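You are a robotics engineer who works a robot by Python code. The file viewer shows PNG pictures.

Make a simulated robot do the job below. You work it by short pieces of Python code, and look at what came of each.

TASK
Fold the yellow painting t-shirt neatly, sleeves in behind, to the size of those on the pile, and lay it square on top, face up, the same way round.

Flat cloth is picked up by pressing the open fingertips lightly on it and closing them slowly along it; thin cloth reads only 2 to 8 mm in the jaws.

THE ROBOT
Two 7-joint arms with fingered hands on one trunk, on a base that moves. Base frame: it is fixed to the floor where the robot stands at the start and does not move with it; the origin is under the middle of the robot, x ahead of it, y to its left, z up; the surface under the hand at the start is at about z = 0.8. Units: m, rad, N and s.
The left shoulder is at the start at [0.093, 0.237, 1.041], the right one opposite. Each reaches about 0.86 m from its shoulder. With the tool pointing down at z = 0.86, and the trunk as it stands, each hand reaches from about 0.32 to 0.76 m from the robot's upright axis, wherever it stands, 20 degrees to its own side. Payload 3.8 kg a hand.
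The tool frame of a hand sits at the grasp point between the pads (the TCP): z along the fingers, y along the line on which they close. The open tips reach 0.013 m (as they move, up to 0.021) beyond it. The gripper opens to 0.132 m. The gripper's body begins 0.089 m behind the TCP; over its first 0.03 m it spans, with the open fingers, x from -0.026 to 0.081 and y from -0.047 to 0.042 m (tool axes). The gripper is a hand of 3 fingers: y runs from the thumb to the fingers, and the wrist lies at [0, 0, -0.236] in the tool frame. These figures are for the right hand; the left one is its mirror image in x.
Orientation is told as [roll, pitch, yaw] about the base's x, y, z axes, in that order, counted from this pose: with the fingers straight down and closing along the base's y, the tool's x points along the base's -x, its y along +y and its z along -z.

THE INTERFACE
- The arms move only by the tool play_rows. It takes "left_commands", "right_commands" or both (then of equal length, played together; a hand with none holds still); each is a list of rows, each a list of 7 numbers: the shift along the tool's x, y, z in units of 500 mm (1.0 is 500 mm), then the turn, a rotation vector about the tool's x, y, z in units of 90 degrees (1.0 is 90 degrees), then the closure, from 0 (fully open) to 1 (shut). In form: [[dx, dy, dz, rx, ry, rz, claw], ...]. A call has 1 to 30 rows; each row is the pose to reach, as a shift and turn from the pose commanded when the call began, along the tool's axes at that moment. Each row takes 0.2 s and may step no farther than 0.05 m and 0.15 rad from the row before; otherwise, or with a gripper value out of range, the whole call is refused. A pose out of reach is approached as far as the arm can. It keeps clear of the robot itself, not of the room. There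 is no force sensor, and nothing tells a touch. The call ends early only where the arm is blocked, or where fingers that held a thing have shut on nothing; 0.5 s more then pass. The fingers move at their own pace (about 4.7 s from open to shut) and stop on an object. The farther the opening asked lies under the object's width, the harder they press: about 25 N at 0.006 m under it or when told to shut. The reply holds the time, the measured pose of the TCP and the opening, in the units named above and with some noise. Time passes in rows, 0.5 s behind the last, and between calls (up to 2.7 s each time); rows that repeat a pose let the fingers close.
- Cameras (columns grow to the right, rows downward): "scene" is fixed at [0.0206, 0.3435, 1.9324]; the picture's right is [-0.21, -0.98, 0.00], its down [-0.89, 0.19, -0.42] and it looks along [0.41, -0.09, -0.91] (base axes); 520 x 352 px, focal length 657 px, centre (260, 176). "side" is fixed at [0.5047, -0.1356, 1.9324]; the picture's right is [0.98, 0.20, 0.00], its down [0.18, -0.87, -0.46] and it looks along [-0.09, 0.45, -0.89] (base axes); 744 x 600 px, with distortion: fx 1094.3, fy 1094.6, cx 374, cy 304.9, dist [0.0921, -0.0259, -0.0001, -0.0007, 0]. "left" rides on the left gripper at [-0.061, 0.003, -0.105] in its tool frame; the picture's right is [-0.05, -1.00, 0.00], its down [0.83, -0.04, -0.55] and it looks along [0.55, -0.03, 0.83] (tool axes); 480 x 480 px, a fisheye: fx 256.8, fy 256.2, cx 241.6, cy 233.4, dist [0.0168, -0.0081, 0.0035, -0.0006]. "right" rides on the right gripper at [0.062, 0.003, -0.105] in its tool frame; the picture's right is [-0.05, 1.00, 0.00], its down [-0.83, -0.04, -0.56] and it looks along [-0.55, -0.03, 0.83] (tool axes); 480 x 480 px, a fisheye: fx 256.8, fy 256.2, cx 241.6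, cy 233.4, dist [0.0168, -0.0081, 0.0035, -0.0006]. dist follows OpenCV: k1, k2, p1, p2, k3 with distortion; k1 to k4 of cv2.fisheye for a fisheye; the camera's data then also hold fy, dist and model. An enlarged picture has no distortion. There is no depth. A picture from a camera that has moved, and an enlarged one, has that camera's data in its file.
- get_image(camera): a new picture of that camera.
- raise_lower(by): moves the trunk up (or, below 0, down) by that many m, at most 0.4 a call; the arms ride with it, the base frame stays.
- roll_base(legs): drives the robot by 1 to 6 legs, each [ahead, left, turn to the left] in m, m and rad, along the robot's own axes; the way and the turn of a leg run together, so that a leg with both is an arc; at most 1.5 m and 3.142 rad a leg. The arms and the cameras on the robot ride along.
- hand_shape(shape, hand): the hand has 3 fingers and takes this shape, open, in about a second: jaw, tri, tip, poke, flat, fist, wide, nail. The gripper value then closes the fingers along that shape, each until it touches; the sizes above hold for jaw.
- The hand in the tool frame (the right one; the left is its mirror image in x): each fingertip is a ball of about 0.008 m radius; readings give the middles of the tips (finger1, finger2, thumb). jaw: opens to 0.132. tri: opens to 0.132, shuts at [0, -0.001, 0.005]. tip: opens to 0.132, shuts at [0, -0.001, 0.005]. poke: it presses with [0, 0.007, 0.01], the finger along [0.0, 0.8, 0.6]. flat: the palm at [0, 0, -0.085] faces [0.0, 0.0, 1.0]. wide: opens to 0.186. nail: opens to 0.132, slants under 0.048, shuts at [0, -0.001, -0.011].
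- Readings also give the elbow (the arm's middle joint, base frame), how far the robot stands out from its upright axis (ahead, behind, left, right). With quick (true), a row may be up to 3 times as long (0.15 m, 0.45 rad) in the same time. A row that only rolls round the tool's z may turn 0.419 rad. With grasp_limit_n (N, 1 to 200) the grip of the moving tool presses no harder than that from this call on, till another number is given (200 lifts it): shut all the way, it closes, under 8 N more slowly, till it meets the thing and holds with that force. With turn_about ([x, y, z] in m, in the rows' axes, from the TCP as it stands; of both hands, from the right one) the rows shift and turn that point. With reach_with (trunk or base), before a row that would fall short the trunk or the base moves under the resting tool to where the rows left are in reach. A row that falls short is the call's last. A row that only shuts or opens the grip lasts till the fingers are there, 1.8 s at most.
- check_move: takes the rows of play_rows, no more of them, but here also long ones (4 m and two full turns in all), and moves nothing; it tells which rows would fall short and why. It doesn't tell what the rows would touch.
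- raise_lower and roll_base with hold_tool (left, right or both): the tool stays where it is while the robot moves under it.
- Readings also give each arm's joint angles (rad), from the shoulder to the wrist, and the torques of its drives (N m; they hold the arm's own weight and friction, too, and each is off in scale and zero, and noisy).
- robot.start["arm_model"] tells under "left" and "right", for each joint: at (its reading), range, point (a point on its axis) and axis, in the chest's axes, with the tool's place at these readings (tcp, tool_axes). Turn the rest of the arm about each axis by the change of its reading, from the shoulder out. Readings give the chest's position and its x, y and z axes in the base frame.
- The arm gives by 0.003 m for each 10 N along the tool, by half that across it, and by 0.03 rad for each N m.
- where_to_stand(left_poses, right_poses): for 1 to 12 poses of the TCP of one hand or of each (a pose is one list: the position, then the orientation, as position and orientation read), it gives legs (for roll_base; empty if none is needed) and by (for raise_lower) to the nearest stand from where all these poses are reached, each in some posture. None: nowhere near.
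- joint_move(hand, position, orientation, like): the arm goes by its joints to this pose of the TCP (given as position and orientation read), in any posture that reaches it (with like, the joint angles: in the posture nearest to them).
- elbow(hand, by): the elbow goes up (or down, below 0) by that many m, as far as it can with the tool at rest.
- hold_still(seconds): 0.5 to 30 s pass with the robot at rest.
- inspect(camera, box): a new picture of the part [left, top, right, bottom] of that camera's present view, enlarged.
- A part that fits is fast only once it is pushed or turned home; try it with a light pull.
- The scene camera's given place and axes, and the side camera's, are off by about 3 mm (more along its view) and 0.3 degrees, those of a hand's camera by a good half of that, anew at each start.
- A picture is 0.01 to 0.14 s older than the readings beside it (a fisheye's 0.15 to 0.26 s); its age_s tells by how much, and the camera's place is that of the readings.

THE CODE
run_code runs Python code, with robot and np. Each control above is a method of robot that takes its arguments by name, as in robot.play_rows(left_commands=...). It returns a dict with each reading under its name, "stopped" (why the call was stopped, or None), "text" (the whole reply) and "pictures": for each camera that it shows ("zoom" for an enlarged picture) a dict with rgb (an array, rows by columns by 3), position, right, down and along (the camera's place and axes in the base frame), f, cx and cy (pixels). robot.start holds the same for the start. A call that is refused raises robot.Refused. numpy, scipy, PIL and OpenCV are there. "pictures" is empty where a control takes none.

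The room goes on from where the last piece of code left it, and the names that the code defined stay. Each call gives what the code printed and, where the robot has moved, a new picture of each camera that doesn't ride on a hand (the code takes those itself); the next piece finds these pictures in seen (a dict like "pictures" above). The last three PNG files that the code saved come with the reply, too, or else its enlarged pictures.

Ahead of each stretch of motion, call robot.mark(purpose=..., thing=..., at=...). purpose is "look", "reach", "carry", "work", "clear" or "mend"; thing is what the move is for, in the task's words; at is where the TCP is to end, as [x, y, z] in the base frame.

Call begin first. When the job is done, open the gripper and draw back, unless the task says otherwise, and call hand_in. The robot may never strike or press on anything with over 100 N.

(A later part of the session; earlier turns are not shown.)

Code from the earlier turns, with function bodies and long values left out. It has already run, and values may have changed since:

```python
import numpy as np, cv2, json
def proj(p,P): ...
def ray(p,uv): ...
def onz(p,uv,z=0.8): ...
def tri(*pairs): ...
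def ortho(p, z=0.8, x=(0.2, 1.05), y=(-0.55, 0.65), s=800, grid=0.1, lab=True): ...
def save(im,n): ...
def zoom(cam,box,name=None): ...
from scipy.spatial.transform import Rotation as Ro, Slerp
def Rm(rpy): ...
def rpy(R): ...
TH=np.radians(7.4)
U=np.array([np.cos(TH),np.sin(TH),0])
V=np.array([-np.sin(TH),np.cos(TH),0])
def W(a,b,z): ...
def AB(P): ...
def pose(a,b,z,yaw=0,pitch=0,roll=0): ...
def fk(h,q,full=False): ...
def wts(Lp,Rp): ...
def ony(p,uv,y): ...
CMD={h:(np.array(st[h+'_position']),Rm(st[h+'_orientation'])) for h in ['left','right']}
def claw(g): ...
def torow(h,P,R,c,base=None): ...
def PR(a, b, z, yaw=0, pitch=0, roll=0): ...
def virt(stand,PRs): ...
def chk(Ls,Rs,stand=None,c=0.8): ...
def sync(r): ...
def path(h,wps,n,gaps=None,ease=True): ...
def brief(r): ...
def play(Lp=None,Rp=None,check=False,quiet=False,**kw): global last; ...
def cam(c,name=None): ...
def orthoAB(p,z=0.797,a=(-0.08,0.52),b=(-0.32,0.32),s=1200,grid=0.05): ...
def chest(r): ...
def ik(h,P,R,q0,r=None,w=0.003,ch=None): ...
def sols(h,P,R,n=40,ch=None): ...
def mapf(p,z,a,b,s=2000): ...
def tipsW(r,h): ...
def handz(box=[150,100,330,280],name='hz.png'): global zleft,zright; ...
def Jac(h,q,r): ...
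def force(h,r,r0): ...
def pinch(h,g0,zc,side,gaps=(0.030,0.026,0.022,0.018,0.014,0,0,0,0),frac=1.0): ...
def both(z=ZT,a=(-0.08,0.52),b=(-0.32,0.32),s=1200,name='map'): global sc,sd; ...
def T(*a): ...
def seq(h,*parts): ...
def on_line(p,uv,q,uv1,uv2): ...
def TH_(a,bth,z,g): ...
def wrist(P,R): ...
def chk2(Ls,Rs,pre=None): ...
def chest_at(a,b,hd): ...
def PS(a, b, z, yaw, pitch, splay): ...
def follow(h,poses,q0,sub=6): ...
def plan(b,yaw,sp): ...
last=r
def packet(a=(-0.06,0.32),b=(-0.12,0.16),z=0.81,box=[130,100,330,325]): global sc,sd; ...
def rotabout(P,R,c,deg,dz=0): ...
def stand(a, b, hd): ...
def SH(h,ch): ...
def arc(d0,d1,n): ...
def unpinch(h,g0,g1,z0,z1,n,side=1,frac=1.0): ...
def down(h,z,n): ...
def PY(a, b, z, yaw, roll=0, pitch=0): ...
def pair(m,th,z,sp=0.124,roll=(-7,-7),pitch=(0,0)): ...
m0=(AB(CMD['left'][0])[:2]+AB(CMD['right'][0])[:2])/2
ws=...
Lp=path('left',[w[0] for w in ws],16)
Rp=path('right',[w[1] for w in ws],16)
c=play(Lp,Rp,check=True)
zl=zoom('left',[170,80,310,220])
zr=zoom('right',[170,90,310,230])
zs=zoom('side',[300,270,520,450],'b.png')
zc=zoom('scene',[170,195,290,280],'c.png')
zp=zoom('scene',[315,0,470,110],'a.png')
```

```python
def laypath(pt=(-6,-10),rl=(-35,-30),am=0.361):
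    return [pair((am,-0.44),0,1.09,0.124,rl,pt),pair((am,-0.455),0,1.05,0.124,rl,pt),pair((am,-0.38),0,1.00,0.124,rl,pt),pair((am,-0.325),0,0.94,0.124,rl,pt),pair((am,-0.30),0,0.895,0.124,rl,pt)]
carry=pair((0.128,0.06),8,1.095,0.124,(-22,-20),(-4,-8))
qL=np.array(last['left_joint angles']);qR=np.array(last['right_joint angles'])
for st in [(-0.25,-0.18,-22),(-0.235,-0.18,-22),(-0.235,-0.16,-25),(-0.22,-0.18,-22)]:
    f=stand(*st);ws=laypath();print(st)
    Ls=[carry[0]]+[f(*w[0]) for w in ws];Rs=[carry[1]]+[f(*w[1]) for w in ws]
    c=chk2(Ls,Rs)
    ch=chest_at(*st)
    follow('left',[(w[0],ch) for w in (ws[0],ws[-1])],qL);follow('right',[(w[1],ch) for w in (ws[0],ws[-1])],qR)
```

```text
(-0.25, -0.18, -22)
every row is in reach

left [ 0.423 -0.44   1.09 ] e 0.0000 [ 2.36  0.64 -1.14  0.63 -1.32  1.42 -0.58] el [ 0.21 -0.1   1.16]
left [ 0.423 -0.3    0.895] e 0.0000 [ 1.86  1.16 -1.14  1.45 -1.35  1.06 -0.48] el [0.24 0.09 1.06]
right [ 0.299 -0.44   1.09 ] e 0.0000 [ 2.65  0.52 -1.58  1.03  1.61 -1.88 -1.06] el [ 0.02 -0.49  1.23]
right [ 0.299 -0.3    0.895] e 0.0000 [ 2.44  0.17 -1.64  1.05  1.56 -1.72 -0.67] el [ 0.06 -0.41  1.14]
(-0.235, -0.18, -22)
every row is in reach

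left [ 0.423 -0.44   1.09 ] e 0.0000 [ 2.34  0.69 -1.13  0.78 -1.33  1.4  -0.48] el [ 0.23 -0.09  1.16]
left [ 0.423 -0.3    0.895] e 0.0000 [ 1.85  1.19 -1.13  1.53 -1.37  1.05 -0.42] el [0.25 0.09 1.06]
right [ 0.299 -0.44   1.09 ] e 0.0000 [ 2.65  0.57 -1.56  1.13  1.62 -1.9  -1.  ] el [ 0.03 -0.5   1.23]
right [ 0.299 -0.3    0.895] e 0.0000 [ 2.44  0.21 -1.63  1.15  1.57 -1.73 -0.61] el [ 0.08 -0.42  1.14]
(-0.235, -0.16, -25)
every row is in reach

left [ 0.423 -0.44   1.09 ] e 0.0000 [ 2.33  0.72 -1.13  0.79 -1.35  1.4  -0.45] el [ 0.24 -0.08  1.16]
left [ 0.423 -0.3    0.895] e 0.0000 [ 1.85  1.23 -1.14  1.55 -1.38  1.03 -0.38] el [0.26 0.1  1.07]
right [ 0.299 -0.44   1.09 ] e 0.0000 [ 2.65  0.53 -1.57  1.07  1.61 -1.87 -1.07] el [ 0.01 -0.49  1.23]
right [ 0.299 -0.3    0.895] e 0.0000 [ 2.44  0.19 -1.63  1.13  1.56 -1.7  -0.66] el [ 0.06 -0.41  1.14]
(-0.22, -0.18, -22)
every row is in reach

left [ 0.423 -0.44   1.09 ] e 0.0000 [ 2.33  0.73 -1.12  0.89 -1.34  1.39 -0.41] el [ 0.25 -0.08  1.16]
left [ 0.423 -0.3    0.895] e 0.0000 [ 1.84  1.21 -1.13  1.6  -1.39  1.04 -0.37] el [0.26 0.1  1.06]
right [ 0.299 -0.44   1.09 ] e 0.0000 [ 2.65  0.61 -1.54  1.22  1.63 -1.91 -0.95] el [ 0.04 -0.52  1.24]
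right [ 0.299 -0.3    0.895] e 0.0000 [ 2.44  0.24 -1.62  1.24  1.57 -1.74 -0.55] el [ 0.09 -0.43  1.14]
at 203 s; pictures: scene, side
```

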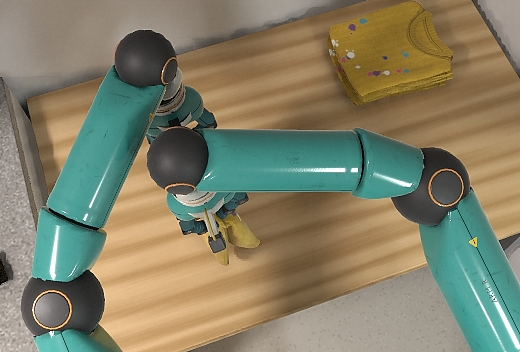

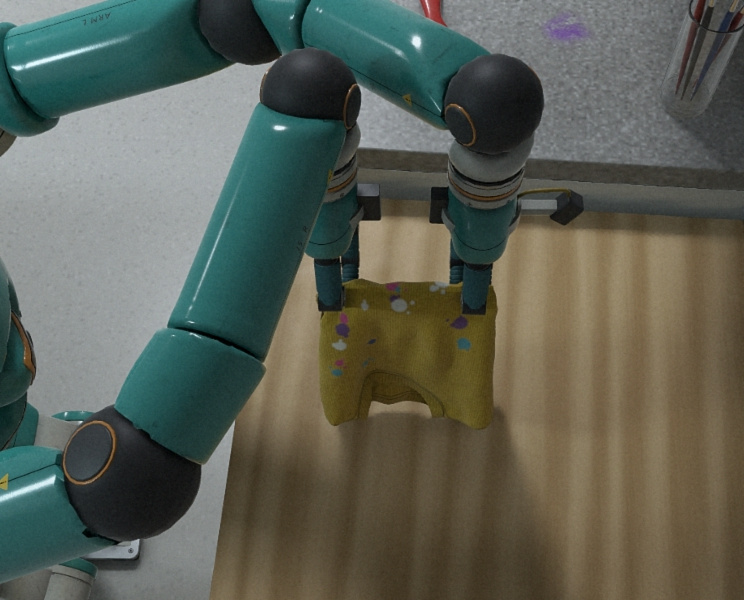

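```python
ST=(-0.245,-0.17,-23)
f=stand(*ST)
w=pair((0.335,-0.39),-3,1.105,0.124,(-27,-25),(-7,-11))
Lp=path('left',[f(*w[0])],10);Rp=path('right',[f(*w[1])],10)
print(AB(Lp[-1][0]),AB(Rp[-1][0]))
c=play(Lp,Rp,check=True)
x0,y0,h0=last['robot x, y, heading'];P1=W(ST[0],ST[1],0);th=TH+np.radians(ST[2])-h0
d=Ro.from_euler('z',-h0).as_matrix()@(P1-np.array([x0,y0,0]))
Vm=np.array([[np.sin(th),-(1-np.cos(th))],[1-np.cos(th),np.sin(th)]])/th
leg=list(np.linalg.solve(Vm,d[:2]))+[th];print(leg)
if 'every row' in c['text']:
    robot.mark(purpose='carry',thing='yellow painting t-shirt',at=W(0.423,-0.30,0.895).tolist())
    r=play(Lp,Rp)
    if not r['stopped'] and min(r['left_finger_gap'],r['right_finger_gap'])>0.005:
        r=robot.roll_base(legs=[[float(x) for x in leg]]);last=r;sync(r);brief(r);print(r['robot x, y, heading'],AB(np.r_[r['robot x, y, heading'][:2],0]),r['stands out'])
    pl=cam('left');pr=cam('right');save(np.hstack([pl['rgb'],pr['rgb']]),'h.png')
```

```text
[0.25744053 0.04183053 1.105     ] [ 0.1412117  -0.00137664  1.105     ]
every row is in reach

[np.float64(0.20509674138178063), np.float64(-0.12522869170152223), np.float64(-0.4082713633111154)]
left ab [0.2572 0.042  1.1059] err mm [-0.3  0.2  0.9] rot err [-0.002 -0.005 -0.004] gap 0.0085 tips [[-0.0117, 0.01, 0.0042], [0.0129, 0.0079, 0.0046], [0.0003, -0.009, 0.0025]]
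   q [2.389, 0.763, -1.148, 0.853, -1.347, 1.557, -0.483] tau [18.81, 6.17, 6.78, -0.53, -0.04, -0.31, -0.02] elbow [-0.032  0.275  1.179]
right ab [ 0.1409 -0.0021  1.1055] err mm [-0.3 -0.7  0.5] rot err [-0.003  0.002 -0.005] gap 0.0092 tips [[0.0122, 0.0076, 0.003], [-0.0121, 0.0099, 0.004], [-0.0002, -0.009, 0.0024]]
   q [2.67, 0.499, -1.475, 1.073, 1.672, -1.943, -0.908] tau [10.07, 5.98, 2.93, -5.53, -0.69, -0.11, 0.0] elbow [-0.065 -0.183  1.239]
t 205.6 stopped None chest [-0.0544, 0.2134, 1.0435]
left ab [ 0.392  -0.3926  1.1049] err mm [0. 0. 0.] rot err [0. 0. 0.] gap 0.0085 tips [[-0.0117, 0.01, 0.0042], [0.0129, 0.0079, 0.0046], [-0.0002, -0.0078, 0.0017]]
   q [2.388, 0.763, -1.148, 0.853, -1.347, 1.557, -0.483] tau [19.53, 5.45, 6.71, -0.85, -0.03, -0.23, -0.07] elbow [ 0.219 -0.062  1.179]
right ab [ 0.268  -0.3863  1.1046] err mm [0. 0. 0.] rot err [0. 0. 0.] gap 0.0092 tips [[0.0122, 0.0076, 0.003], [-0.0121, 0.0099, 0.004], [-0.0002, -0.009, 0.0024]]
   q [2.67, 0.499, -1.475, 1.073, 1.672, -1.941, -0.908] tau [10.22, 7.07, 3.14, -5.23, -0.64, -0.21, 0.03] elbow [ 0.007 -0.471  1.239]
t 207.7 stopped None chest [0.136, 0.0576, 1.0438]
[0.0894, 0.0719, -0.272] [-0.24921608 -0.16336269  0.        ] [0.72, 0.28, 0.35, 0.3]
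at 208 s; pictures: scene, side, h.png
```

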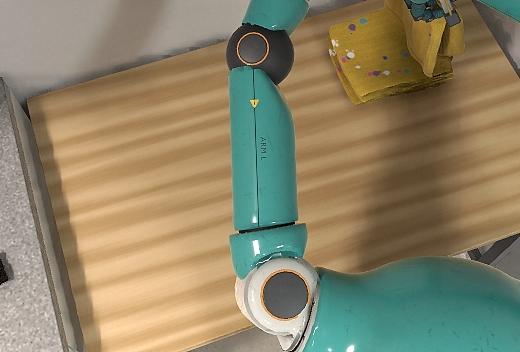

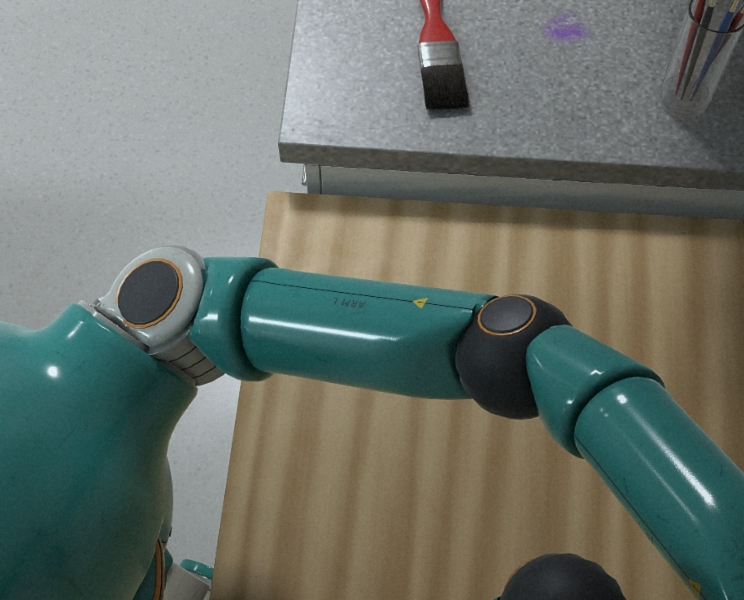

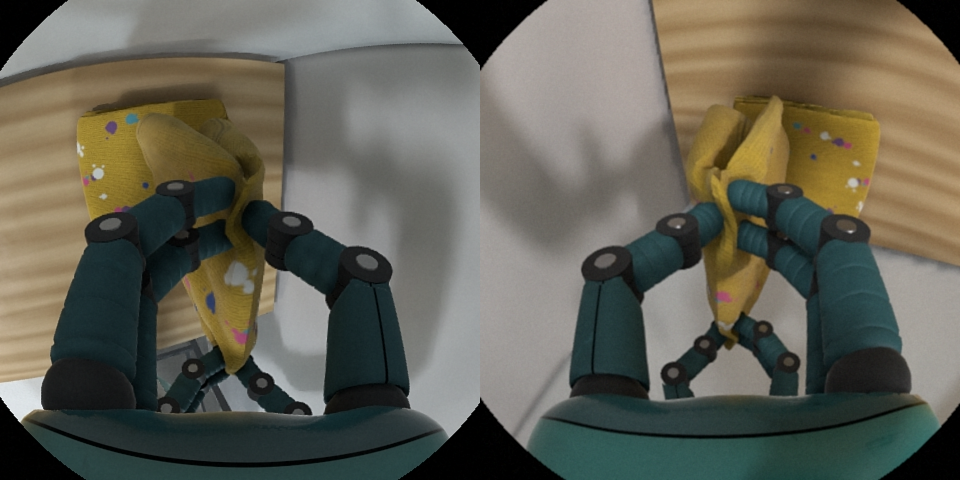

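```python
zl=zoom('left',[60,70,280,290],'a.png');zr=zoom('right',[195,70,415,290],'b.png');zc=zoom('scene',[315,0,490,120],'c.png')
print(AB(zl['position']),AB(zr['position']))
```

```text
[ 0.4435622  -0.34187629  1.2029    ] [ 0.19072834 -0.33898835  1.187     ]
at 211 s; pictures: a.png, b.png, c.png
```

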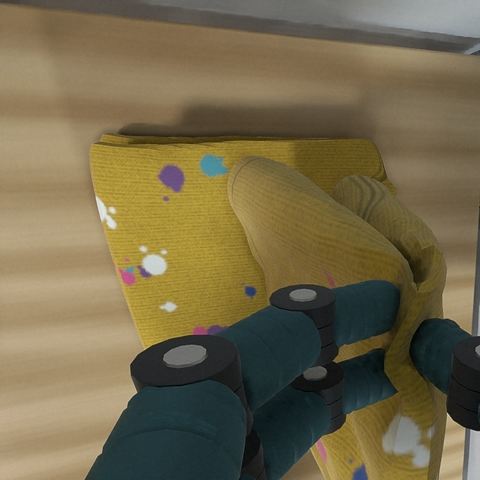

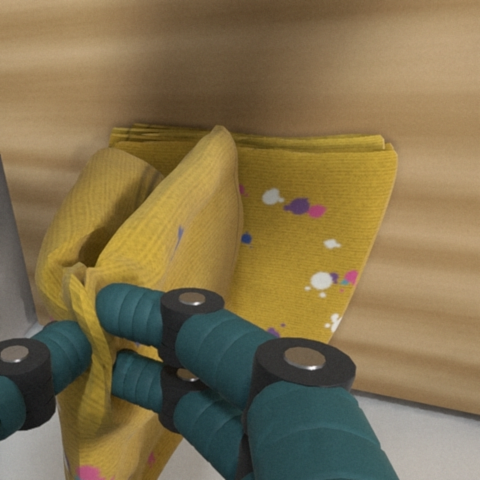

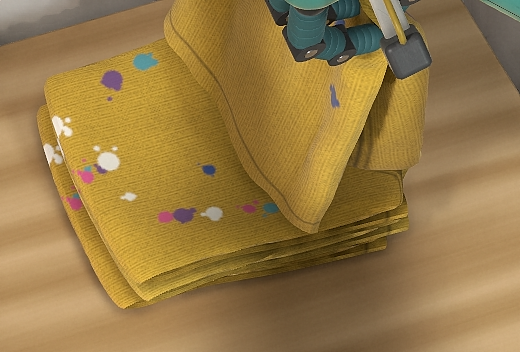

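```python
for nm,ul,ur,uc in [('white',(154,264),(320,281),(108,161)),('blue',(251,292),(245,239),(209,170)),('smallwhite',(169,307),(331,244),(128,197)),('pinkfold',(128,277),(351,277),(86,177))]:
    print(nm,T((zl,ul),(zr,ur)),T((zl,ul),(zr,ur),(zc,uc)))
print('purple',T((zl,(172,178)),(zc,(112,79))),'teal',T((zl,(212,165)),(zc,(145,62))))
for z_ in (0.855,0.865):
    print(z_,'far fold corner',AB(onz(zl,(92,145),z_)).round(4),'far side mid',AB(onz(zl,(230,142),z_)).round(4),'far shoulder',AB(onz(zl,(372,141),z_)).round(4),'fold mid',AB(onz(zl,(120,275),z_)).round(4))
    print(z_,'near fold corner',AB(onz(zr,(397,152),z_)).round(4),'near side mid',AB(onz(zr,(260,149),z_)).round(4),'near shoulder',AB(onz(zr,(117,142),z_)).round(4),'fold mid',AB(onz(zr,(360,277),z_)).round(4))
print('near hem',T((zr,(220,127)),(zc,(316,232))),'far hem',T((zl,(232,168)),(zc,(166,28))))
print('near shoulder',T((zr,(100,150)),(zc,(420,165))))
for z_ in (0.90,0.915,0.93): print(z_,[AB(onz(zc,u,z_)).round(3) for u in [(316,232),(280,215),(240,170),(215,105),(180,55),(166,28),(420,165)]])
```

```text
white (array([ 0.3757, -0.3106,  0.8642]), array([0.0027, 0.0027])) (array([ 0.3762, -0.3083,  0.856 ]), array([0.0047, 0.0039, 0.004 ]))
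blue (array([ 0.3471, -0.3707,  0.8655]), array([0.003, 0.003])) (array([ 0.3469, -0.3695,  0.8574]), array([0.0053, 0.0038, 0.0047]))
smallwhite (array([ 0.3441, -0.3117,  0.8663]), array([0.003, 0.003])) (array([ 0.344 , -0.3093,  0.8577]), array([0.0053, 0.004 , 0.0042]))
pinkfold (array([ 0.3687, -0.2922,  0.8651]), array([0.0034, 0.0034])) (array([ 0.3691, -0.2894,  0.8562]), array([0.0054, 0.0044, 0.0041]))
purple (array([ 0.432 , -0.335 ,  0.8585]), array([0.0036, 0.0036])) teal (array([ 0.4393, -0.3622,  0.8571]), array([0.0031, 0.0031]))
0.855 far fold corner [ 0.4495 -0.2985  0.855 ] far side mid [ 0.4521 -0.3798  0.855 ] far shoulder [ 0.454  -0.4883  0.855 ] fold mid [ 0.3686 -0.2899  0.855 ]
0.855 near fold corner [ 0.286 -0.288  0.855] near side mid [ 0.2858 -0.3688  0.855 ] near shoulder [ 0.2826 -0.4753  0.855 ] fold mid [ 0.3736 -0.2815  0.855 ]
0.865 far fold corner [ 0.4493 -0.2997  0.865 ] far side mid [ 0.4518 -0.3788  0.865 ] far shoulder [ 0.4537 -0.4841  0.865 ] fold mid [ 0.3708 -0.2914  0.865 ]
0.865 near fold corner [ 0.2832 -0.2895  0.865 ] near side mid [ 0.2829 -0.3679  0.865 ] near shoulder [ 0.2799 -0.4712  0.865 ] fold mid [ 0.3681 -0.2832  0.865 ]
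near hem (array([ 0.2611, -0.3933,  0.8902]), array([0.0032, 0.0032])) far hem (array([ 0.4378, -0.3715,  0.8913]), array([0.0029, 0.0029]))
near shoulder (array([ 0.2706, -0.4654,  0.9141]), array([0.002, 0.002]))
0.9 [array([ 0.254, -0.391,  0.9  ]), array([ 0.273, -0.374,  0.9  ]), array([ 0.312, -0.365,  0.9  ]), array([ 0.365, -0.37 ,  0.9  ]), array([ 0.409, -0.365,  0.9  ]), array([ 0.433, -0.365,  0.9  ]), array([ 0.278, -0.476,  0.9  ])]
0.915 [array([ 0.246, -0.383,  0.915]), array([ 0.265, -0.367,  0.915]), array([ 0.304, -0.358,  0.915]), array([ 0.355, -0.363,  0.915]), array([ 0.399, -0.358,  0.915]), array([ 0.423, -0.358,  0.915]), array([ 0.27 , -0.467,  0.915])]
0.93 [array([ 0.238, -0.376,  0.93 ]), array([ 0.257, -0.36 ,  0.93 ]), array([ 0.295, -0.351,  0.93 ]), array([ 0.346, -0.356,  0.93 ]), array([ 0.389, -0.351,  0.93 ]), array([ 0.412, -0.351,  0.93 ]), array([ 0.261, -0.458,  0.93 ])]
at 211 s; pictures: none, as the robot has not moved
```

```python
def PP(m,th,z,rl,pt,dz=0.0,sp=0.124):
    L,R=pair(m,th,z,sp,rl,pt);L[0][2]-=dz/2;R[0][2]+=dz/2;return L,R
qL=np.array(last['left_joint angles']);qR=np.array(last['right_joint angles'])
for b_,rl,pt in [(-0.485,(-45,-40),(-6,-9)),(-0.475,(-45,-40),(-5,-8)),(-0.48,(-42,-38),(-8,-10))]:
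    ws=[PP((0.36,b_),-3,1.085,rl,pt,0.007),PP((0.361,b_),-3,1.065,rl,pt,0.007),PP((0.367,-0.303),-3,0.895,(-40,-40),(-3,-5))]
    c=chk2([w[0] for w in ws],[w[1] for w in ws])
    ch=chest(last)
    follow('left',[(w[0],ch) for w in ws],qL);follow('right',[(w[1],ch) for w in ws],qR)
```

```text
every row is in reach

left [ 0.422 -0.488  1.082] e 0.0000 [ 2.3   0.57 -1.05  0.57 -1.29  1.26 -0.65] el [ 0.21 -0.12  1.14]
left [ 0.423 -0.488  1.062] e 0.0000 [ 2.25  0.6  -1.06  0.65 -1.3   1.22 -0.62] el [ 0.22 -0.11  1.13]
left [ 0.429 -0.306  0.895] e 0.0000 [ 1.79  1.12 -1.04  1.34 -1.25  1.08 -0.64] el [0.25 0.08 1.04]
right [ 0.298 -0.482  1.088] e 0.0000 [ 2.63  0.51 -1.65  1.02  1.49 -1.92 -1.11] el [ 0.02 -0.48  1.22]
right [ 0.299 -0.482  1.068] e 0.0000 [ 2.6   0.52 -1.66  1.06  1.48 -1.9  -1.07] el [ 0.02 -0.49  1.22]
right [ 0.305 -0.3    0.895] e 0.0000 [ 2.41 -0.08 -1.69  0.61  1.49 -1.87 -0.87] el [ 0.05 -0.33  1.1 ]
every row is in reach

left [ 0.422 -0.478  1.082] e 0.0000 [ 2.28  0.6  -1.04  0.6  -1.28  1.28 -0.65] el [ 0.22 -0.11  1.14]
left [ 0.423 -0.478  1.062] e 0.0000 [ 2.24  0.63 -1.05  0.68 -1.29  1.24 -0.62] el [ 0.23 -0.1   1.13]
left [ 0.429 -0.306  0.895] e 0.0000 [ 1.78  1.12 -1.03  1.34 -1.26  1.09 -0.64] el [0.25 0.08 1.04]
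right [ 0.298 -0.472  1.088] e 0.0000 [ 2.63  0.47 -1.66  0.97  1.5  -1.94 -1.12] el [ 0.02 -0.47  1.22]
right [ 0.299 -0.472  1.068] e 0.0000 [ 2.6   0.49 -1.66  1.02  1.49 -1.92 -1.07] el [ 0.02 -0.48  1.21]
right [ 0.305 -0.3    0.895] e 0.0000 [ 2.41 -0.08 -1.69  0.61  1.5  -1.87 -0.87] el [ 0.05 -0.33  1.1 ]
every row is in reach

left [ 0.422 -0.483  1.082] e 0.0000 [ 2.31  0.58 -1.09  0.6  -1.33  1.28 -0.6 ] el [ 0.21 -0.12  1.15]
left [ 0.423 -0.483  1.062] e 0.0000 [ 2.27  0.61 -1.09  0.68 -1.34  1.24 -0.57] el [ 0.22 -0.11  1.14]
left [ 0.429 -0.306  0.895] e 0.0000 [ 1.79  1.12 -1.04  1.34 -1.25  1.08 -0.65] el [0.25 0.08 1.04]
right [ 0.298 -0.477  1.088] e 0.0000 [ 2.63  0.53 -1.63  1.04  1.5  -1.91 -1.09] el [ 0.01 -0.49  1.23]
right [ 0.299 -0.477  1.068] e 0.0000 [ 2.6   0.54 -1.64  1.08  1.5  -1.89 -1.05] el [ 0.02 -0.49  1.22]
right [ 0.305 -0.3    0.895] e 0.0001 [ 2.41 -0.08 -1.69  0.61  1.49 -1.87 -0.87] el [ 0.05 -0.33  1.1 ]
at 212 s; pictures: scene, side
```

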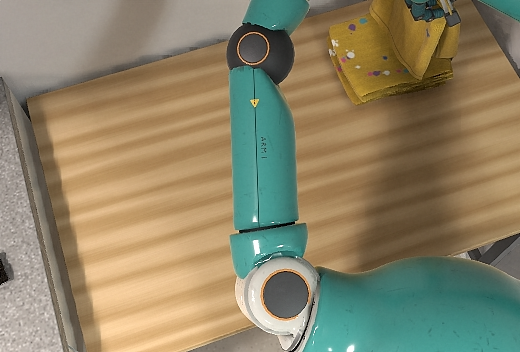

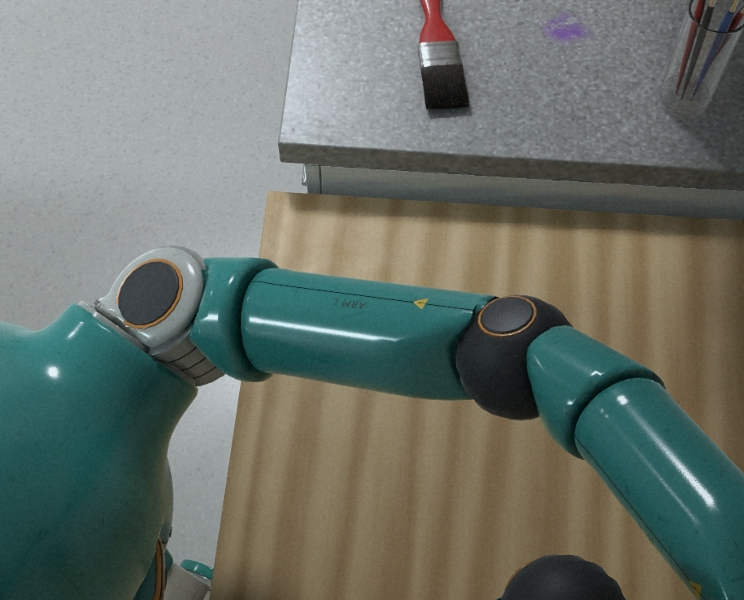

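```python
w=PP((0.361,-0.478),-2,1.088,(-45,-42),(-5,-8),0.007)
Lp=path('left',[w[0]],9);Rp=path('right',[w[1]],9)
r=play(Lp,Rp)
zl=zoom('left',[30,70,280,320],'a.png');zr=zoom('right',[195,70,445,320],'b.png');zc=zoom('scene',[320,0,520,135],'c.png')
```

```text
left ab [ 0.4229 -0.4799  1.0847] err mm [-0.   0.3  0.2] rot err [-0.001 -0.004  0.001] gap 0.0083 tips [[-0.0115, 0.0091, 0.0036], [0.0122, 0.0085, 0.0029], [-0.0002, -0.0092, 0.002]]
   q [2.29, 0.599, -1.044, 0.6, -1.297, 1.272, -0.627] tau [20.54, 7.87, 5.73, 0.45, 0.15, -0.39, 0.05] elbow [ 0.217 -0.109  1.142]
right ab [ 0.2992 -0.4755  1.0914] err mm [ 0.1  0.3 -0.1] rot err [-0.002  0.     0.003] gap 0.009 tips [[0.0122, 0.0081, 0.0034], [-0.0121, 0.0099, 0.004], [-0.0002, -0.009, 0.0024]]
   q [2.625, 0.478, -1.642, 0.988, 1.45, -1.948, -1.134] tau [11.07, 7.25, 2.55, -5.18, -0.91, -0.19, 0.1] elbow [ 0.019 -0.472  1.221]
t 214.3 stopped None chest [0.136, 0.0579, 1.0438]
at 215 s; pictures: scene, side, a.png, b.png, c.png
```

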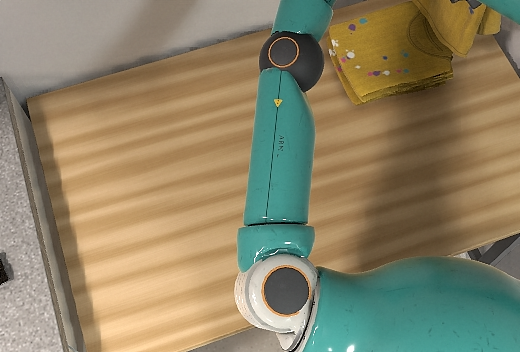

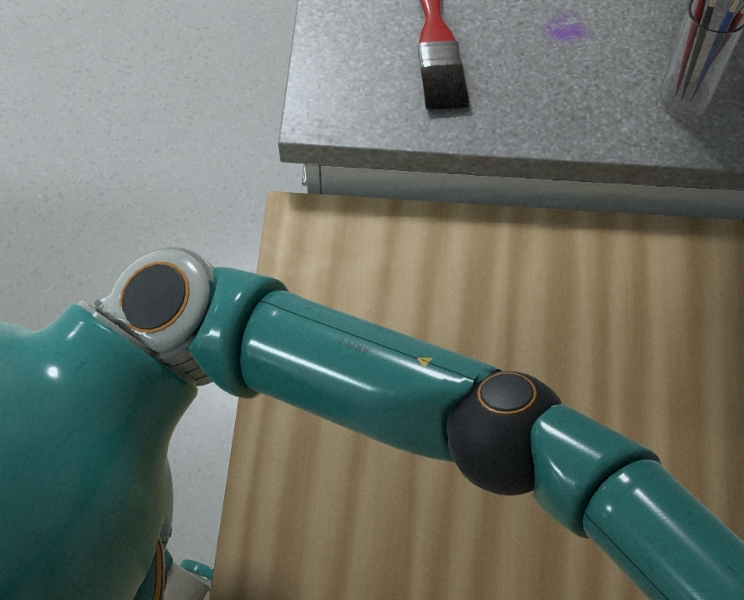

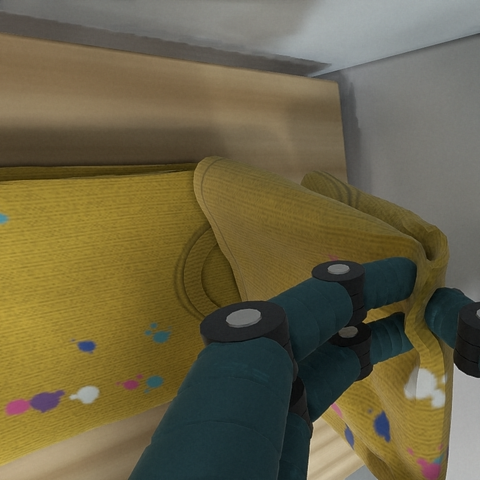

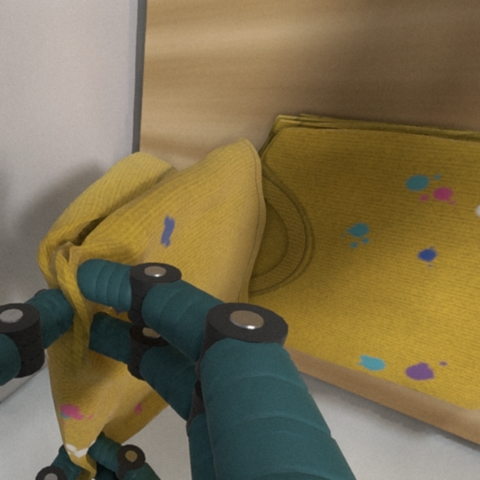

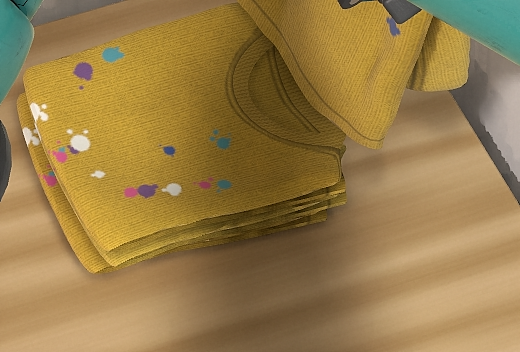

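```python
def shifted(p,da,db):
    q=dict(p);q['position']=np.array(p['position'])+da*U+db*V;return q
zc2=shifted(zc,0.007,-0.009)
print('check blue',T((zl,(87,346)),(zr,(427,255))),T((zl,(87,346)),(zr,(427,255)),(zc2,(169,151))))
print('check teal',T((zl,(161,337)),(zr,(359,230))),T((zl,(161,337)),(zr,(359,230)),(zc2,(222,143))))
print('near hem',T((zr,(246,141)),(zc2,(380,148))))
print('blue spot on lower half',T((zr,(168,231)),(zc2,(393,26))))
print('near shoulder',T((zr,(137,153)),(zc2,(467,85))))
for z_ in (0.875,0.885,0.895): print(z_,'far hem',[AB(onz(zl,u,z_)).round(3) for u in [(207,157),(194,180),(215,240),(240,295)]],'\n  scene',[AB(onz(zc2,u,z_)).round(3) for u in [(380,148),(340,128),(300,85),(270,40),(240,5)]])
```

```text
check blue (array([ 0.3489, -0.371 ,  0.8616]), array([0.0015, 0.0015])) (array([ 0.3486, -0.3712,  0.8615]), array([0.0014, 0.0017, 0.0005]))
check teal (array([ 0.3405, -0.4109,  0.8631]), array([0.0014, 0.0014])) (array([ 0.3406, -0.411 ,  0.8634]), array([0.0013, 0.0016, 0.0002]))
near hem (array([ 0.2774, -0.4905,  0.9075]), array([0.0064, 0.0064]))
blue spot on lower half (array([ 0.2808, -0.4621,  1.0496]), array([0.0014, 0.0014]))
near shoulder (array([ 0.291 , -0.5618,  0.9261]), array([0.0058, 0.0058]))
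0.875 far hem [array([ 0.466, -0.476,  0.875]), array([ 0.452, -0.464,  0.875]), array([ 0.41 , -0.466,  0.875]), array([ 0.363, -0.472,  0.875])] 
  scene [array([ 0.291, -0.515,  0.875]), array([ 0.317, -0.495,  0.875]), array([ 0.363, -0.484,  0.875]), array([ 0.409, -0.48 ,  0.875]), array([ 0.447, -0.473,  0.875])]
0.885 far hem [array([ 0.466, -0.473,  0.885]), array([ 0.453, -0.462,  0.885]), array([ 0.412, -0.464,  0.885]), array([ 0.367, -0.47 ,  0.885])] 
  scene [array([ 0.286, -0.509,  0.885]), array([ 0.312, -0.489,  0.885]), array([ 0.357, -0.478,  0.885]), array([ 0.402, -0.475,  0.885]), array([ 0.44 , -0.467,  0.885])]
0.895 far hem [array([ 0.467, -0.471,  0.895]), array([ 0.454, -0.46 ,  0.895]), array([ 0.415, -0.461,  0.895]), array([ 0.371, -0.467,  0.895])] 
  scene [array([ 0.28 , -0.503,  0.895]), array([ 0.306, -0.483,  0.895]), array([ 0.351, -0.472,  0.895]), array([ 0.396, -0.469,  0.895]), array([ 0.433, -0.462,  0.895])]
at 215 s; pictures: none, as the robot has not moved
```

```python
ws=[PP((0.358,-0.485),-5,1.068,(-45,-42),(-5,-8),0.006),PP((0.359,-0.472),-5,1.05,(-45,-42),(-5,-8),0.004),PP((0.361,-0.44),-4.5,1.026,(-45,-42),(-5,-7),0.002),PP((0.364,-0.385),-4,0.977,(-45,-43),(-4,-6)),PP((0.366,-0.34),-3,0.932,(-45,-44),(-3,-5))]
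Lp=path('left',[w[0] for w in ws],20);Rp=path('right',[w[1] for w in ws],20)
c=play(Lp,Rp,check=True)
if 'every row' in c['text']:
    r=play(Lp,Rp)
    pl=cam('left');pr=cam('right');save(np.hstack([pl['rgb'],pr['rgb']]),'h.png')
    zc=zoom('scene',[320,0,490,115],'c.png')
```

```text
every row is in reach

left ab [ 0.4276 -0.3434  0.9331] err mm [-0.3 -0.2  1.1] rot err [-0.003 -0.001  0.003] gap 0.0083 tips [[-0.0115, 0.0091, 0.0036], [0.0122, 0.0085, 0.0029], [-0.0002, -0.0092, 0.002]]
   q [1.815, 1.054, -0.979, 1.293, -1.251, 1.073, -0.621] tau [17.79, 8.32, 9.36, -0.19, 0.21, -0.33, -0.06] elbow [0.251 0.062 1.045]
right ab [ 0.3038 -0.3367  0.9327] err mm [-0.3  0.   0.7] rot err [-0.001  0.002 -0.004] gap 0.009 tips [[0.0122, 0.0081, 0.0034], [-0.0121, 0.0099, 0.004], [-0.0002, -0.009, 0.0024]]
   q [2.468, 0.016, -1.759, 0.717, 1.538, -1.899, -0.888] tau [10.77, 8.1, 1.5, -5.91, -0.77, -0.31, -0.03] elbow [ 0.055 -0.351  1.127]
t 220.3 stopped None chest [0.1353, 0.0575, 1.0449]
at 221 s; pictures: scene, side, h.png, c.png
```

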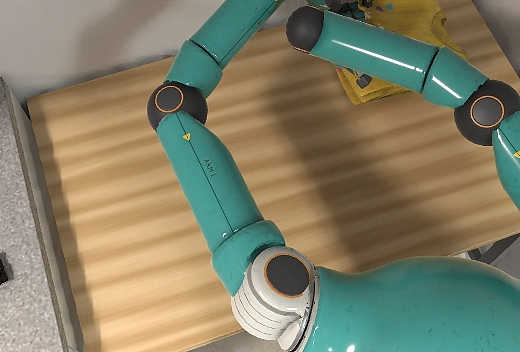

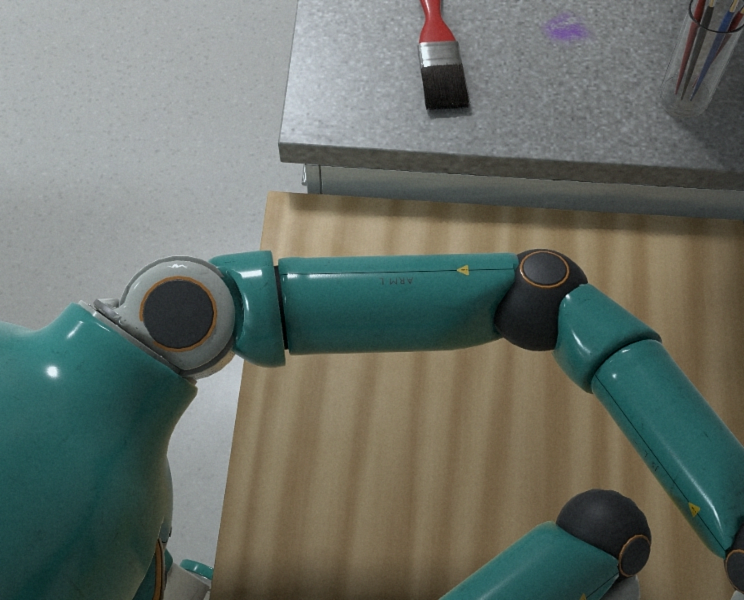

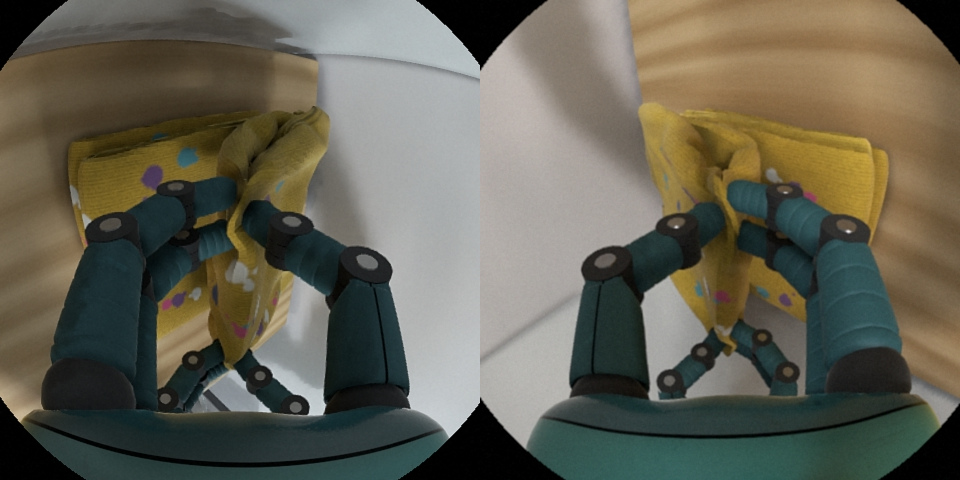

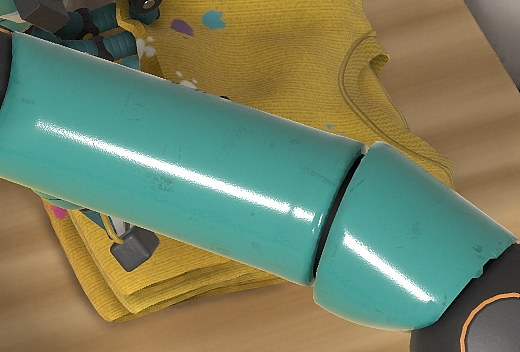

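```python
zl=zoom('left',[160,70,350,260],'a.png');zr=zoom('right',[140,70,330,260],'b.png')
print(AB(zl['position']),AB(zr['position']))
```

```text
[ 0.48810039 -0.26759393  1.0063    ] [ 0.23857514 -0.26019455  1.0019    ]
at 224 s; pictures: a.png, b.png
```

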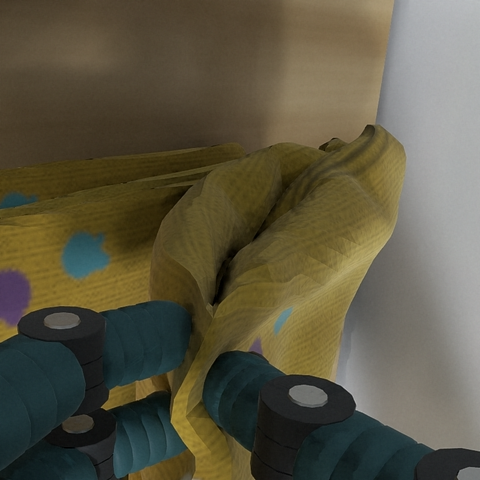

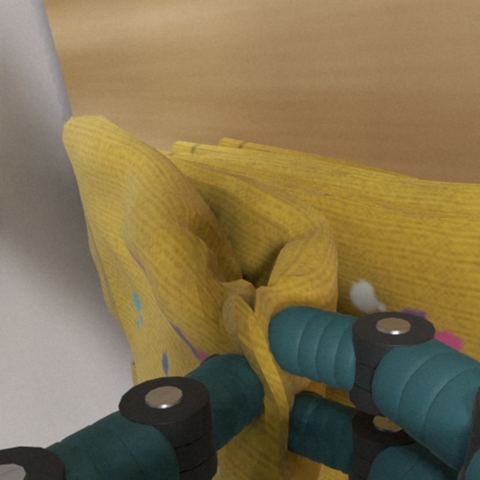

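```python
ws=[PP((0.366,-0.32),-3,0.912,(-46,-45),(-3,-5)),PP((0.366,-0.305),-2.5,0.895,(-47,-46),(-2,-5))]
Lp=path('left',[w[0] for w in ws],7);Rp=path('right',[w[1] for w in ws],7)
c=play(Lp,Rp,check=True)
if 'every row' in c['text']:
    r=play(Lp,Rp)
    zl=zoom('left',[120,60,350,290],'a.png');zr=zoom('right',[140,60,370,290],'b.png')
    zc=zoom('scene',[320,0,490,115],'c.png')
```

```text
every row is in reach

left ab [ 0.4278 -0.3081  0.8953] err mm [-0.2 -0.4  0.3] rot err [0.001 0.003 0.002] gap 0.0083 tips [[-0.0115, 0.0091, 0.0036], [0.0122, 0.0085, 0.0029], [-0.0002, -0.0092, 0.002]]
   q [1.679, 1.131, -0.937, 1.361, -1.199, 1.016, -0.707] tau [17.67, 10.67, 9.65, -0.09, 0.2, -0.24, -0.01] elbow [0.243 0.098 1.023]
right ab [ 0.3043 -0.3021  0.8949] err mm [ 0.3  0.2 -0.1] rot err [-0.001 -0.003  0.004] gap 0.009 tips [[0.0122, 0.0081, 0.0034], [-0.0121, 0.0099, 0.004], [-0.0002, -0.009, 0.0024]]
   q [2.403, -0.164, -1.785, 0.517, 1.485, -1.888, -0.923] tau [10.27, 8.27, 0.56, -6.15, -0.86, -0.33, -0.02] elbow [ 0.048 -0.304  1.086]
t 228.7 stopped None chest [0.1355, 0.0575, 1.0447]
at 229 s; pictures: scene, side, a.png, b.png, c.png
```

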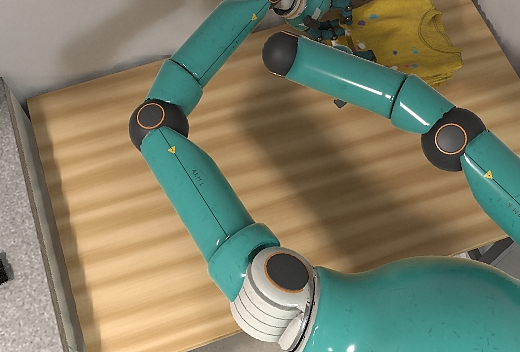

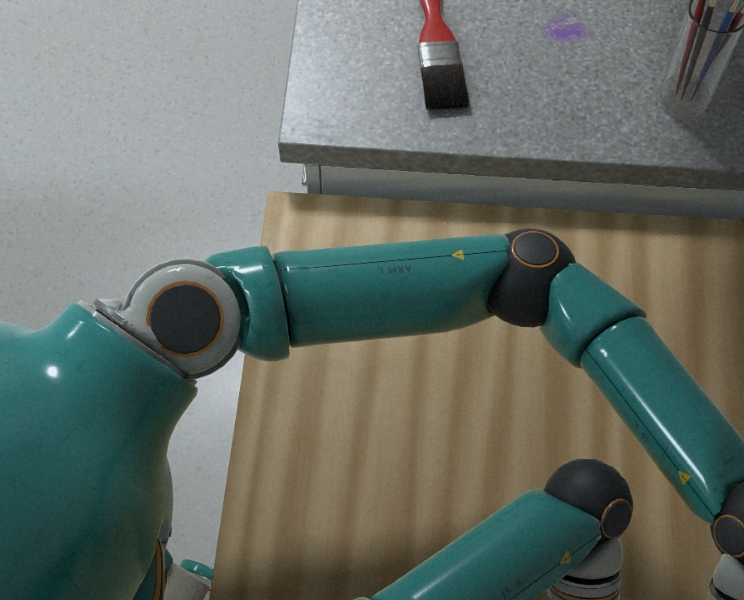

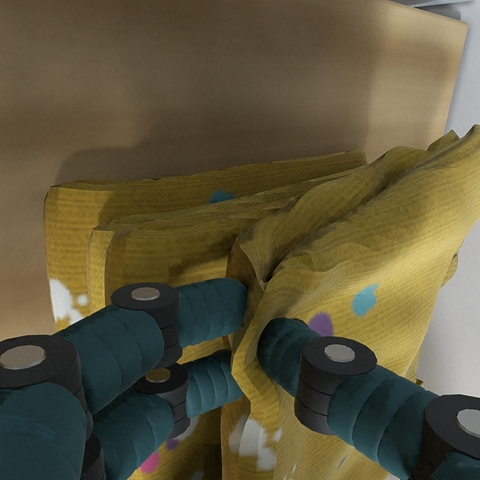

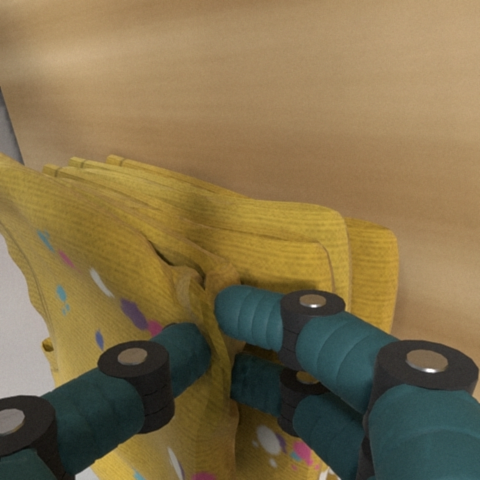

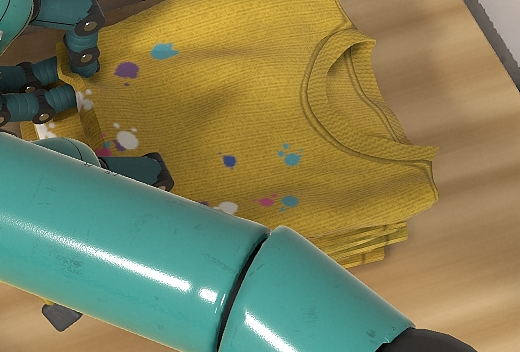

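```python
zc2=shifted(zc,0.007,-0.009)
print('purple',T((zl,(320,326)),(zc2,(127,69))),'teal',T((zl,(365,300)),(zc2,(163,51))))
print('blue',T((zr,(99,339)),(zc2,(230,161))),'teal2',T((zr,(61,294)),(zc2,(291,159))),'tealL',T((zr,(45,242)),(zc2,(290,201))),'pinkL',T((zr,(66,259)),(zc2,(266,202))))
for z_ in (0.89,0.90,0.91): print(z_,{k:AB(onz(zc2,u,z_))[:2].round(3).tolist() for k,u in dict(white=(127,140),tipfar=(376,40),tipnear=(439,148),shnear=(437,203),neck=(305,100),sidenear=(340,228)).items()})
save(np.hstack([orthoAB(shifted(zp,0.007,-0.009),0.864,a=(0.24,0.50),b=(-0.56,-0.24),s=2000),orthoAB(zc2,0.90,a=(0.24,0.50),b=(-0.56,-0.24),s=2000)]),'m.png')
```

```text
purple (array([ 0.421 , -0.3472,  0.892 ]), array([0.0013, 0.0013])) teal (array([ 0.4243, -0.3732,  0.8947]), array([0.0015, 0.0015]))
blue (array([ 0.3368, -0.3825,  0.8897]), array([0.0001, 0.0001])) teal2 (array([ 0.3276, -0.4212,  0.8855]), array([0.0005, 0.0005])) tealL (array([ 0.2953, -0.404 ,  0.892 ]), array([0.0007, 0.0007])) pinkL (array([ 0.3002, -0.3903,  0.8909]), array([0.0007, 0.0007]))
0.89 {'white': [0.373, -0.328], 'tipfar': [0.392, -0.51], 'tipnear': [0.302, -0.51], 'shnear': [0.266, -0.49], 'neck': [0.364, -0.446], 'sidenear': [0.269, -0.426]}
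0.9 {'white': [0.366, -0.324], 'tipfar': [0.385, -0.504], 'tipnear': [0.297, -0.504], 'shnear': [0.261, -0.485], 'neck': [0.358, -0.441], 'sidenear': [0.264, -0.421]}
0.91 {'white': [0.36, -0.319], 'tipfar': [0.379, -0.498], 'tipnear': [0.291, -0.498], 'shnear': [0.255, -0.479], 'neck': [0.351, -0.436], 'sidenear': [0.259, -0.416]}
at 229 s; pictures: m.png
```

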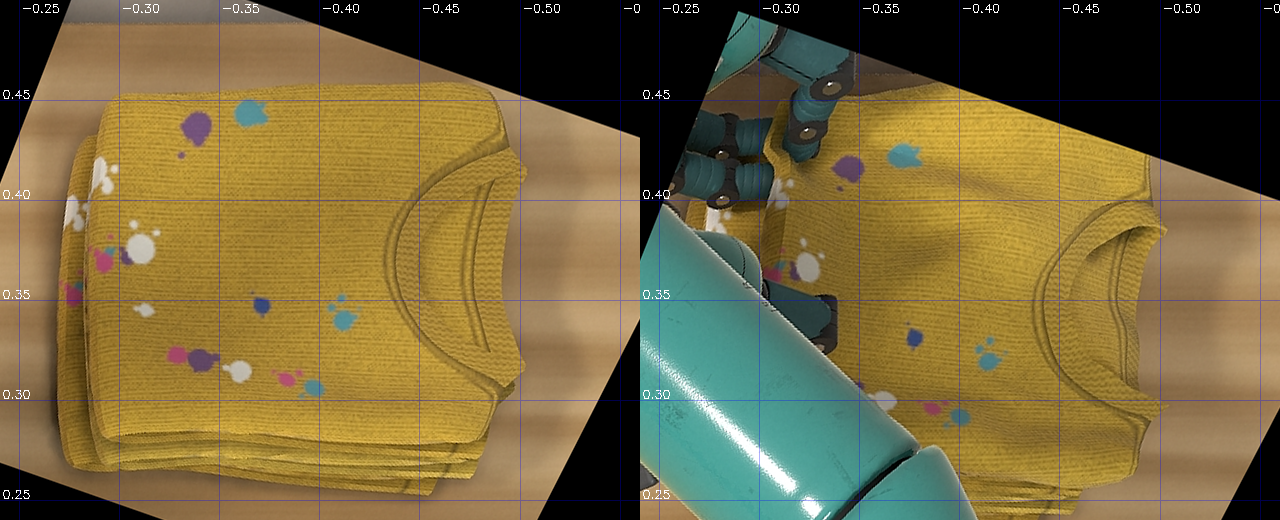

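```python
zc=zoom('scene',[330,0,470,95],'c.png');zc2=shifted(zc,0.007,-0.009)
zl=zoom('left',[200,80,380,260],'a.png');zr=zoom('right',[100,90,280,270],'b.png')
```

```text
at 229 s; pictures: c.png, a.png, b.png
```

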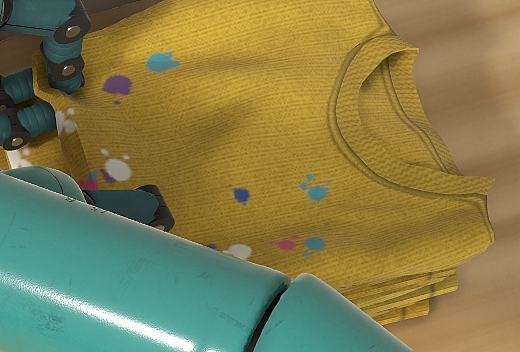

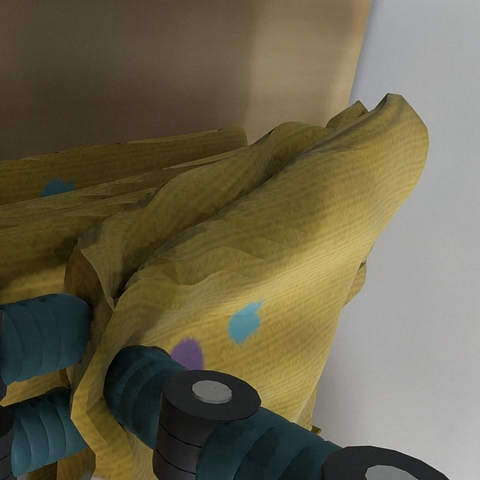

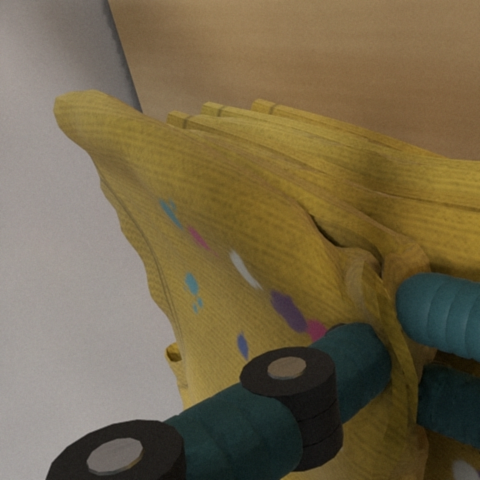

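```python
print('near shoulder',T((zr,(57,104)),(zc2,(493,240))))
for z_ in (0.865,0.875,0.885,0.895):
    print(z_,'far top',[AB(onz(zl,u,z_))[:2].round(3).tolist() for u in [(392,95),(330,140),(250,193),(170,245)]],'far low',[AB(onz(zl,u,z_))[:2].round(3).tolist() for u in [(358,102),(290,123),(180,175),(80,240)]])
    print('     near top',[AB(onz(zr,u,z_))[:2].round(3).tolist() for u in [(60,97),(100,92),(200,140),(300,205)]],'near low',[AB(onz(zr,u,z_))[:2].round(3).tolist() for u in [(280,182),(400,235)]])
    print('     scene near',[AB(onz(zc2,u,z_))[:2].round(3).tolist() for u in [(493,240),(455,267),(330,282)]],'far',[AB(onz(zc2,u,z_))[:2].round(3).tolist() for u in [(372,2),(150,6),(100,26),(35,52)]])
```

```text
near shoulder (array([ 0.2696, -0.4932,  0.8875]), array([0.0007, 0.0007]))
0.865 far top [[0.478, -0.531], [0.463, -0.474], [0.45, -0.415], [0.441, -0.37]] far low [[0.476, -0.493], [0.471, -0.436], [0.461, -0.372], [0.45, -0.331]]
     near top [[0.275, -0.563], [0.269, -0.506], [0.28, -0.424], [0.293, -0.369]] near low [[0.287, -0.378], [0.292, -0.325]]
     scene near [[0.282, -0.506], [0.273, -0.48], [0.287, -0.415]] far [[0.445, -0.514], [0.483, -0.398], [0.479, -0.366], [0.475, -0.326]]
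0.875 far top [[0.479, -0.501], [0.466, -0.449], [0.454, -0.397], [0.446, -0.356]] far low [[0.477, -0.467], [0.473, -0.415], [0.464, -0.358], [0.454, -0.321]]
     near top [[0.271, -0.528], [0.266, -0.476], [0.275, -0.403], [0.287, -0.354]] near low [[0.282, -0.362], [0.287, -0.315]]
     scene near [[0.277, -0.501], [0.268, -0.474], [0.281, -0.41]] far [[0.438, -0.508], [0.476, -0.393], [0.472, -0.362], [0.468, -0.322]]
0.885 far top [[0.48, -0.471], [0.468, -0.425], [0.458, -0.378], [0.451, -0.343]] far low [[0.479, -0.441], [0.475, -0.395], [0.467, -0.344], [0.458, -0.311]]
     near top [[0.267, -0.493], [0.263, -0.447], [0.271, -0.383], [0.281, -0.339]] near low [[0.277, -0.346], [0.281, -0.305]]
     scene near [[0.272, -0.495], [0.263, -0.469], [0.276, -0.405]] far [[0.431, -0.502], [0.469, -0.388], [0.465, -0.358], [0.46, -0.318]]
0.895 far top [[0.481, -0.442], [0.471, -0.401], [0.462, -0.36], [0.455, -0.329]] far low [[0.48, -0.415], [0.477, -0.374], [0.47, -0.33], [0.462, -0.301]]
     near top [[0.263, -0.458], [0.259, -0.418], [0.267, -0.362], [0.276, -0.324]] near low [[0.272, -0.33], [0.275, -0.294]]
     scene near [[0.266, -0.489], [0.258, -0.464], [0.271, -0.4]] far [[0.425, -0.497], [0.461, -0.384], [0.458, -0.353], [0.453, -0.314]]
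at 229 s; pictures: none, as the robot has not moved
```

```python
w1=PP((0.366,-0.297),-2,0.894,(-46,-43),(-3,-7))
def opened(w,g):
    P,R=w;return P-R[:,1]*(g-0.009)/2,R
w2=[opened(w1[0],0.034),opened(w1[1],0.034)]
w3=PP((0.366,-0.262),-2,0.905,(-38,-33),(-4,-10))
w4=PP((0.36,-0.25),-2,0.97,(-28,-25),(-8,-14),sp=0.14)
def rel(h,i):
    return seq(h,lambda:path(h,[w1[i]],3),lambda:path(h,[w2[i]],5,gaps=[0.014,0.019,0.024,0.029,0.034],ease=False),lambda:path(h,[w3[i],w4[i]],12,gaps=list(np.linspace(0.036,0.05,12))))
Lp=rel('left',0);Rp=rel('right',1)
c=play(Lp,Rp,check=True)
if 'every row' in c['text']:
    robot.mark(purpose='carry',thing='yellow painting t-shirt',at=w1[0][0].tolist())
    r=play(Lp[:3],Rp[:3],quiet=True)
    robot.mark(purpose='clear',thing='yellow painting t-shirt',at=w4[0][0].tolist())
    r=play(Lp[3:],Rp[3:])
    pl=cam('left');pr=cam('right');save(np.hstack([pl['rgb'],pr['rgb']]),'h.png')
    zc=zoom('scene',[320,0,490,115],'c.png')
```

```text
every row is in reach

left ab [ 0.4293 -0.2523  0.9709] err mm [-0.7  0.2  0.9] rot err [-0.002  0.003 -0.   ] gap 0.0484 tips [[-0.012, 0.0332, 0.0059], [0.0118, 0.0325, 0.0057], [0.0007, -0.035, 0.0039]]
   q [1.981, 1.215, -1.063, 1.408, -1.361, 1.344, -0.487] tau [16.94, 7.07, 9.46, -0.69, -0.06, -0.17, 0.0] elbow [0.24  0.098 1.096]
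right ab [ 0.2903 -0.2469  0.9701] err mm [0.3 0.6 0.1] rot err [ 0.001 -0.001  0.002] gap 0.0482 tips [[0.0116, 0.0331, 0.005], [-0.0118, 0.0329, 0.0057], [0.0002, -0.033, 0.0044]]
   q [2.573, 0.15, -1.543, 1.005, 1.634, -1.745, -0.665] tau [10.06, 8.72, 3.06, -5.63, -0.61, -0.31, -0.02] elbow [ 0.044 -0.377  1.176]
t 233.8 stopped None chest [0.1359, 0.0576, 1.0428]
at 234 s; pictures: scene, side, h.png, c.png
```

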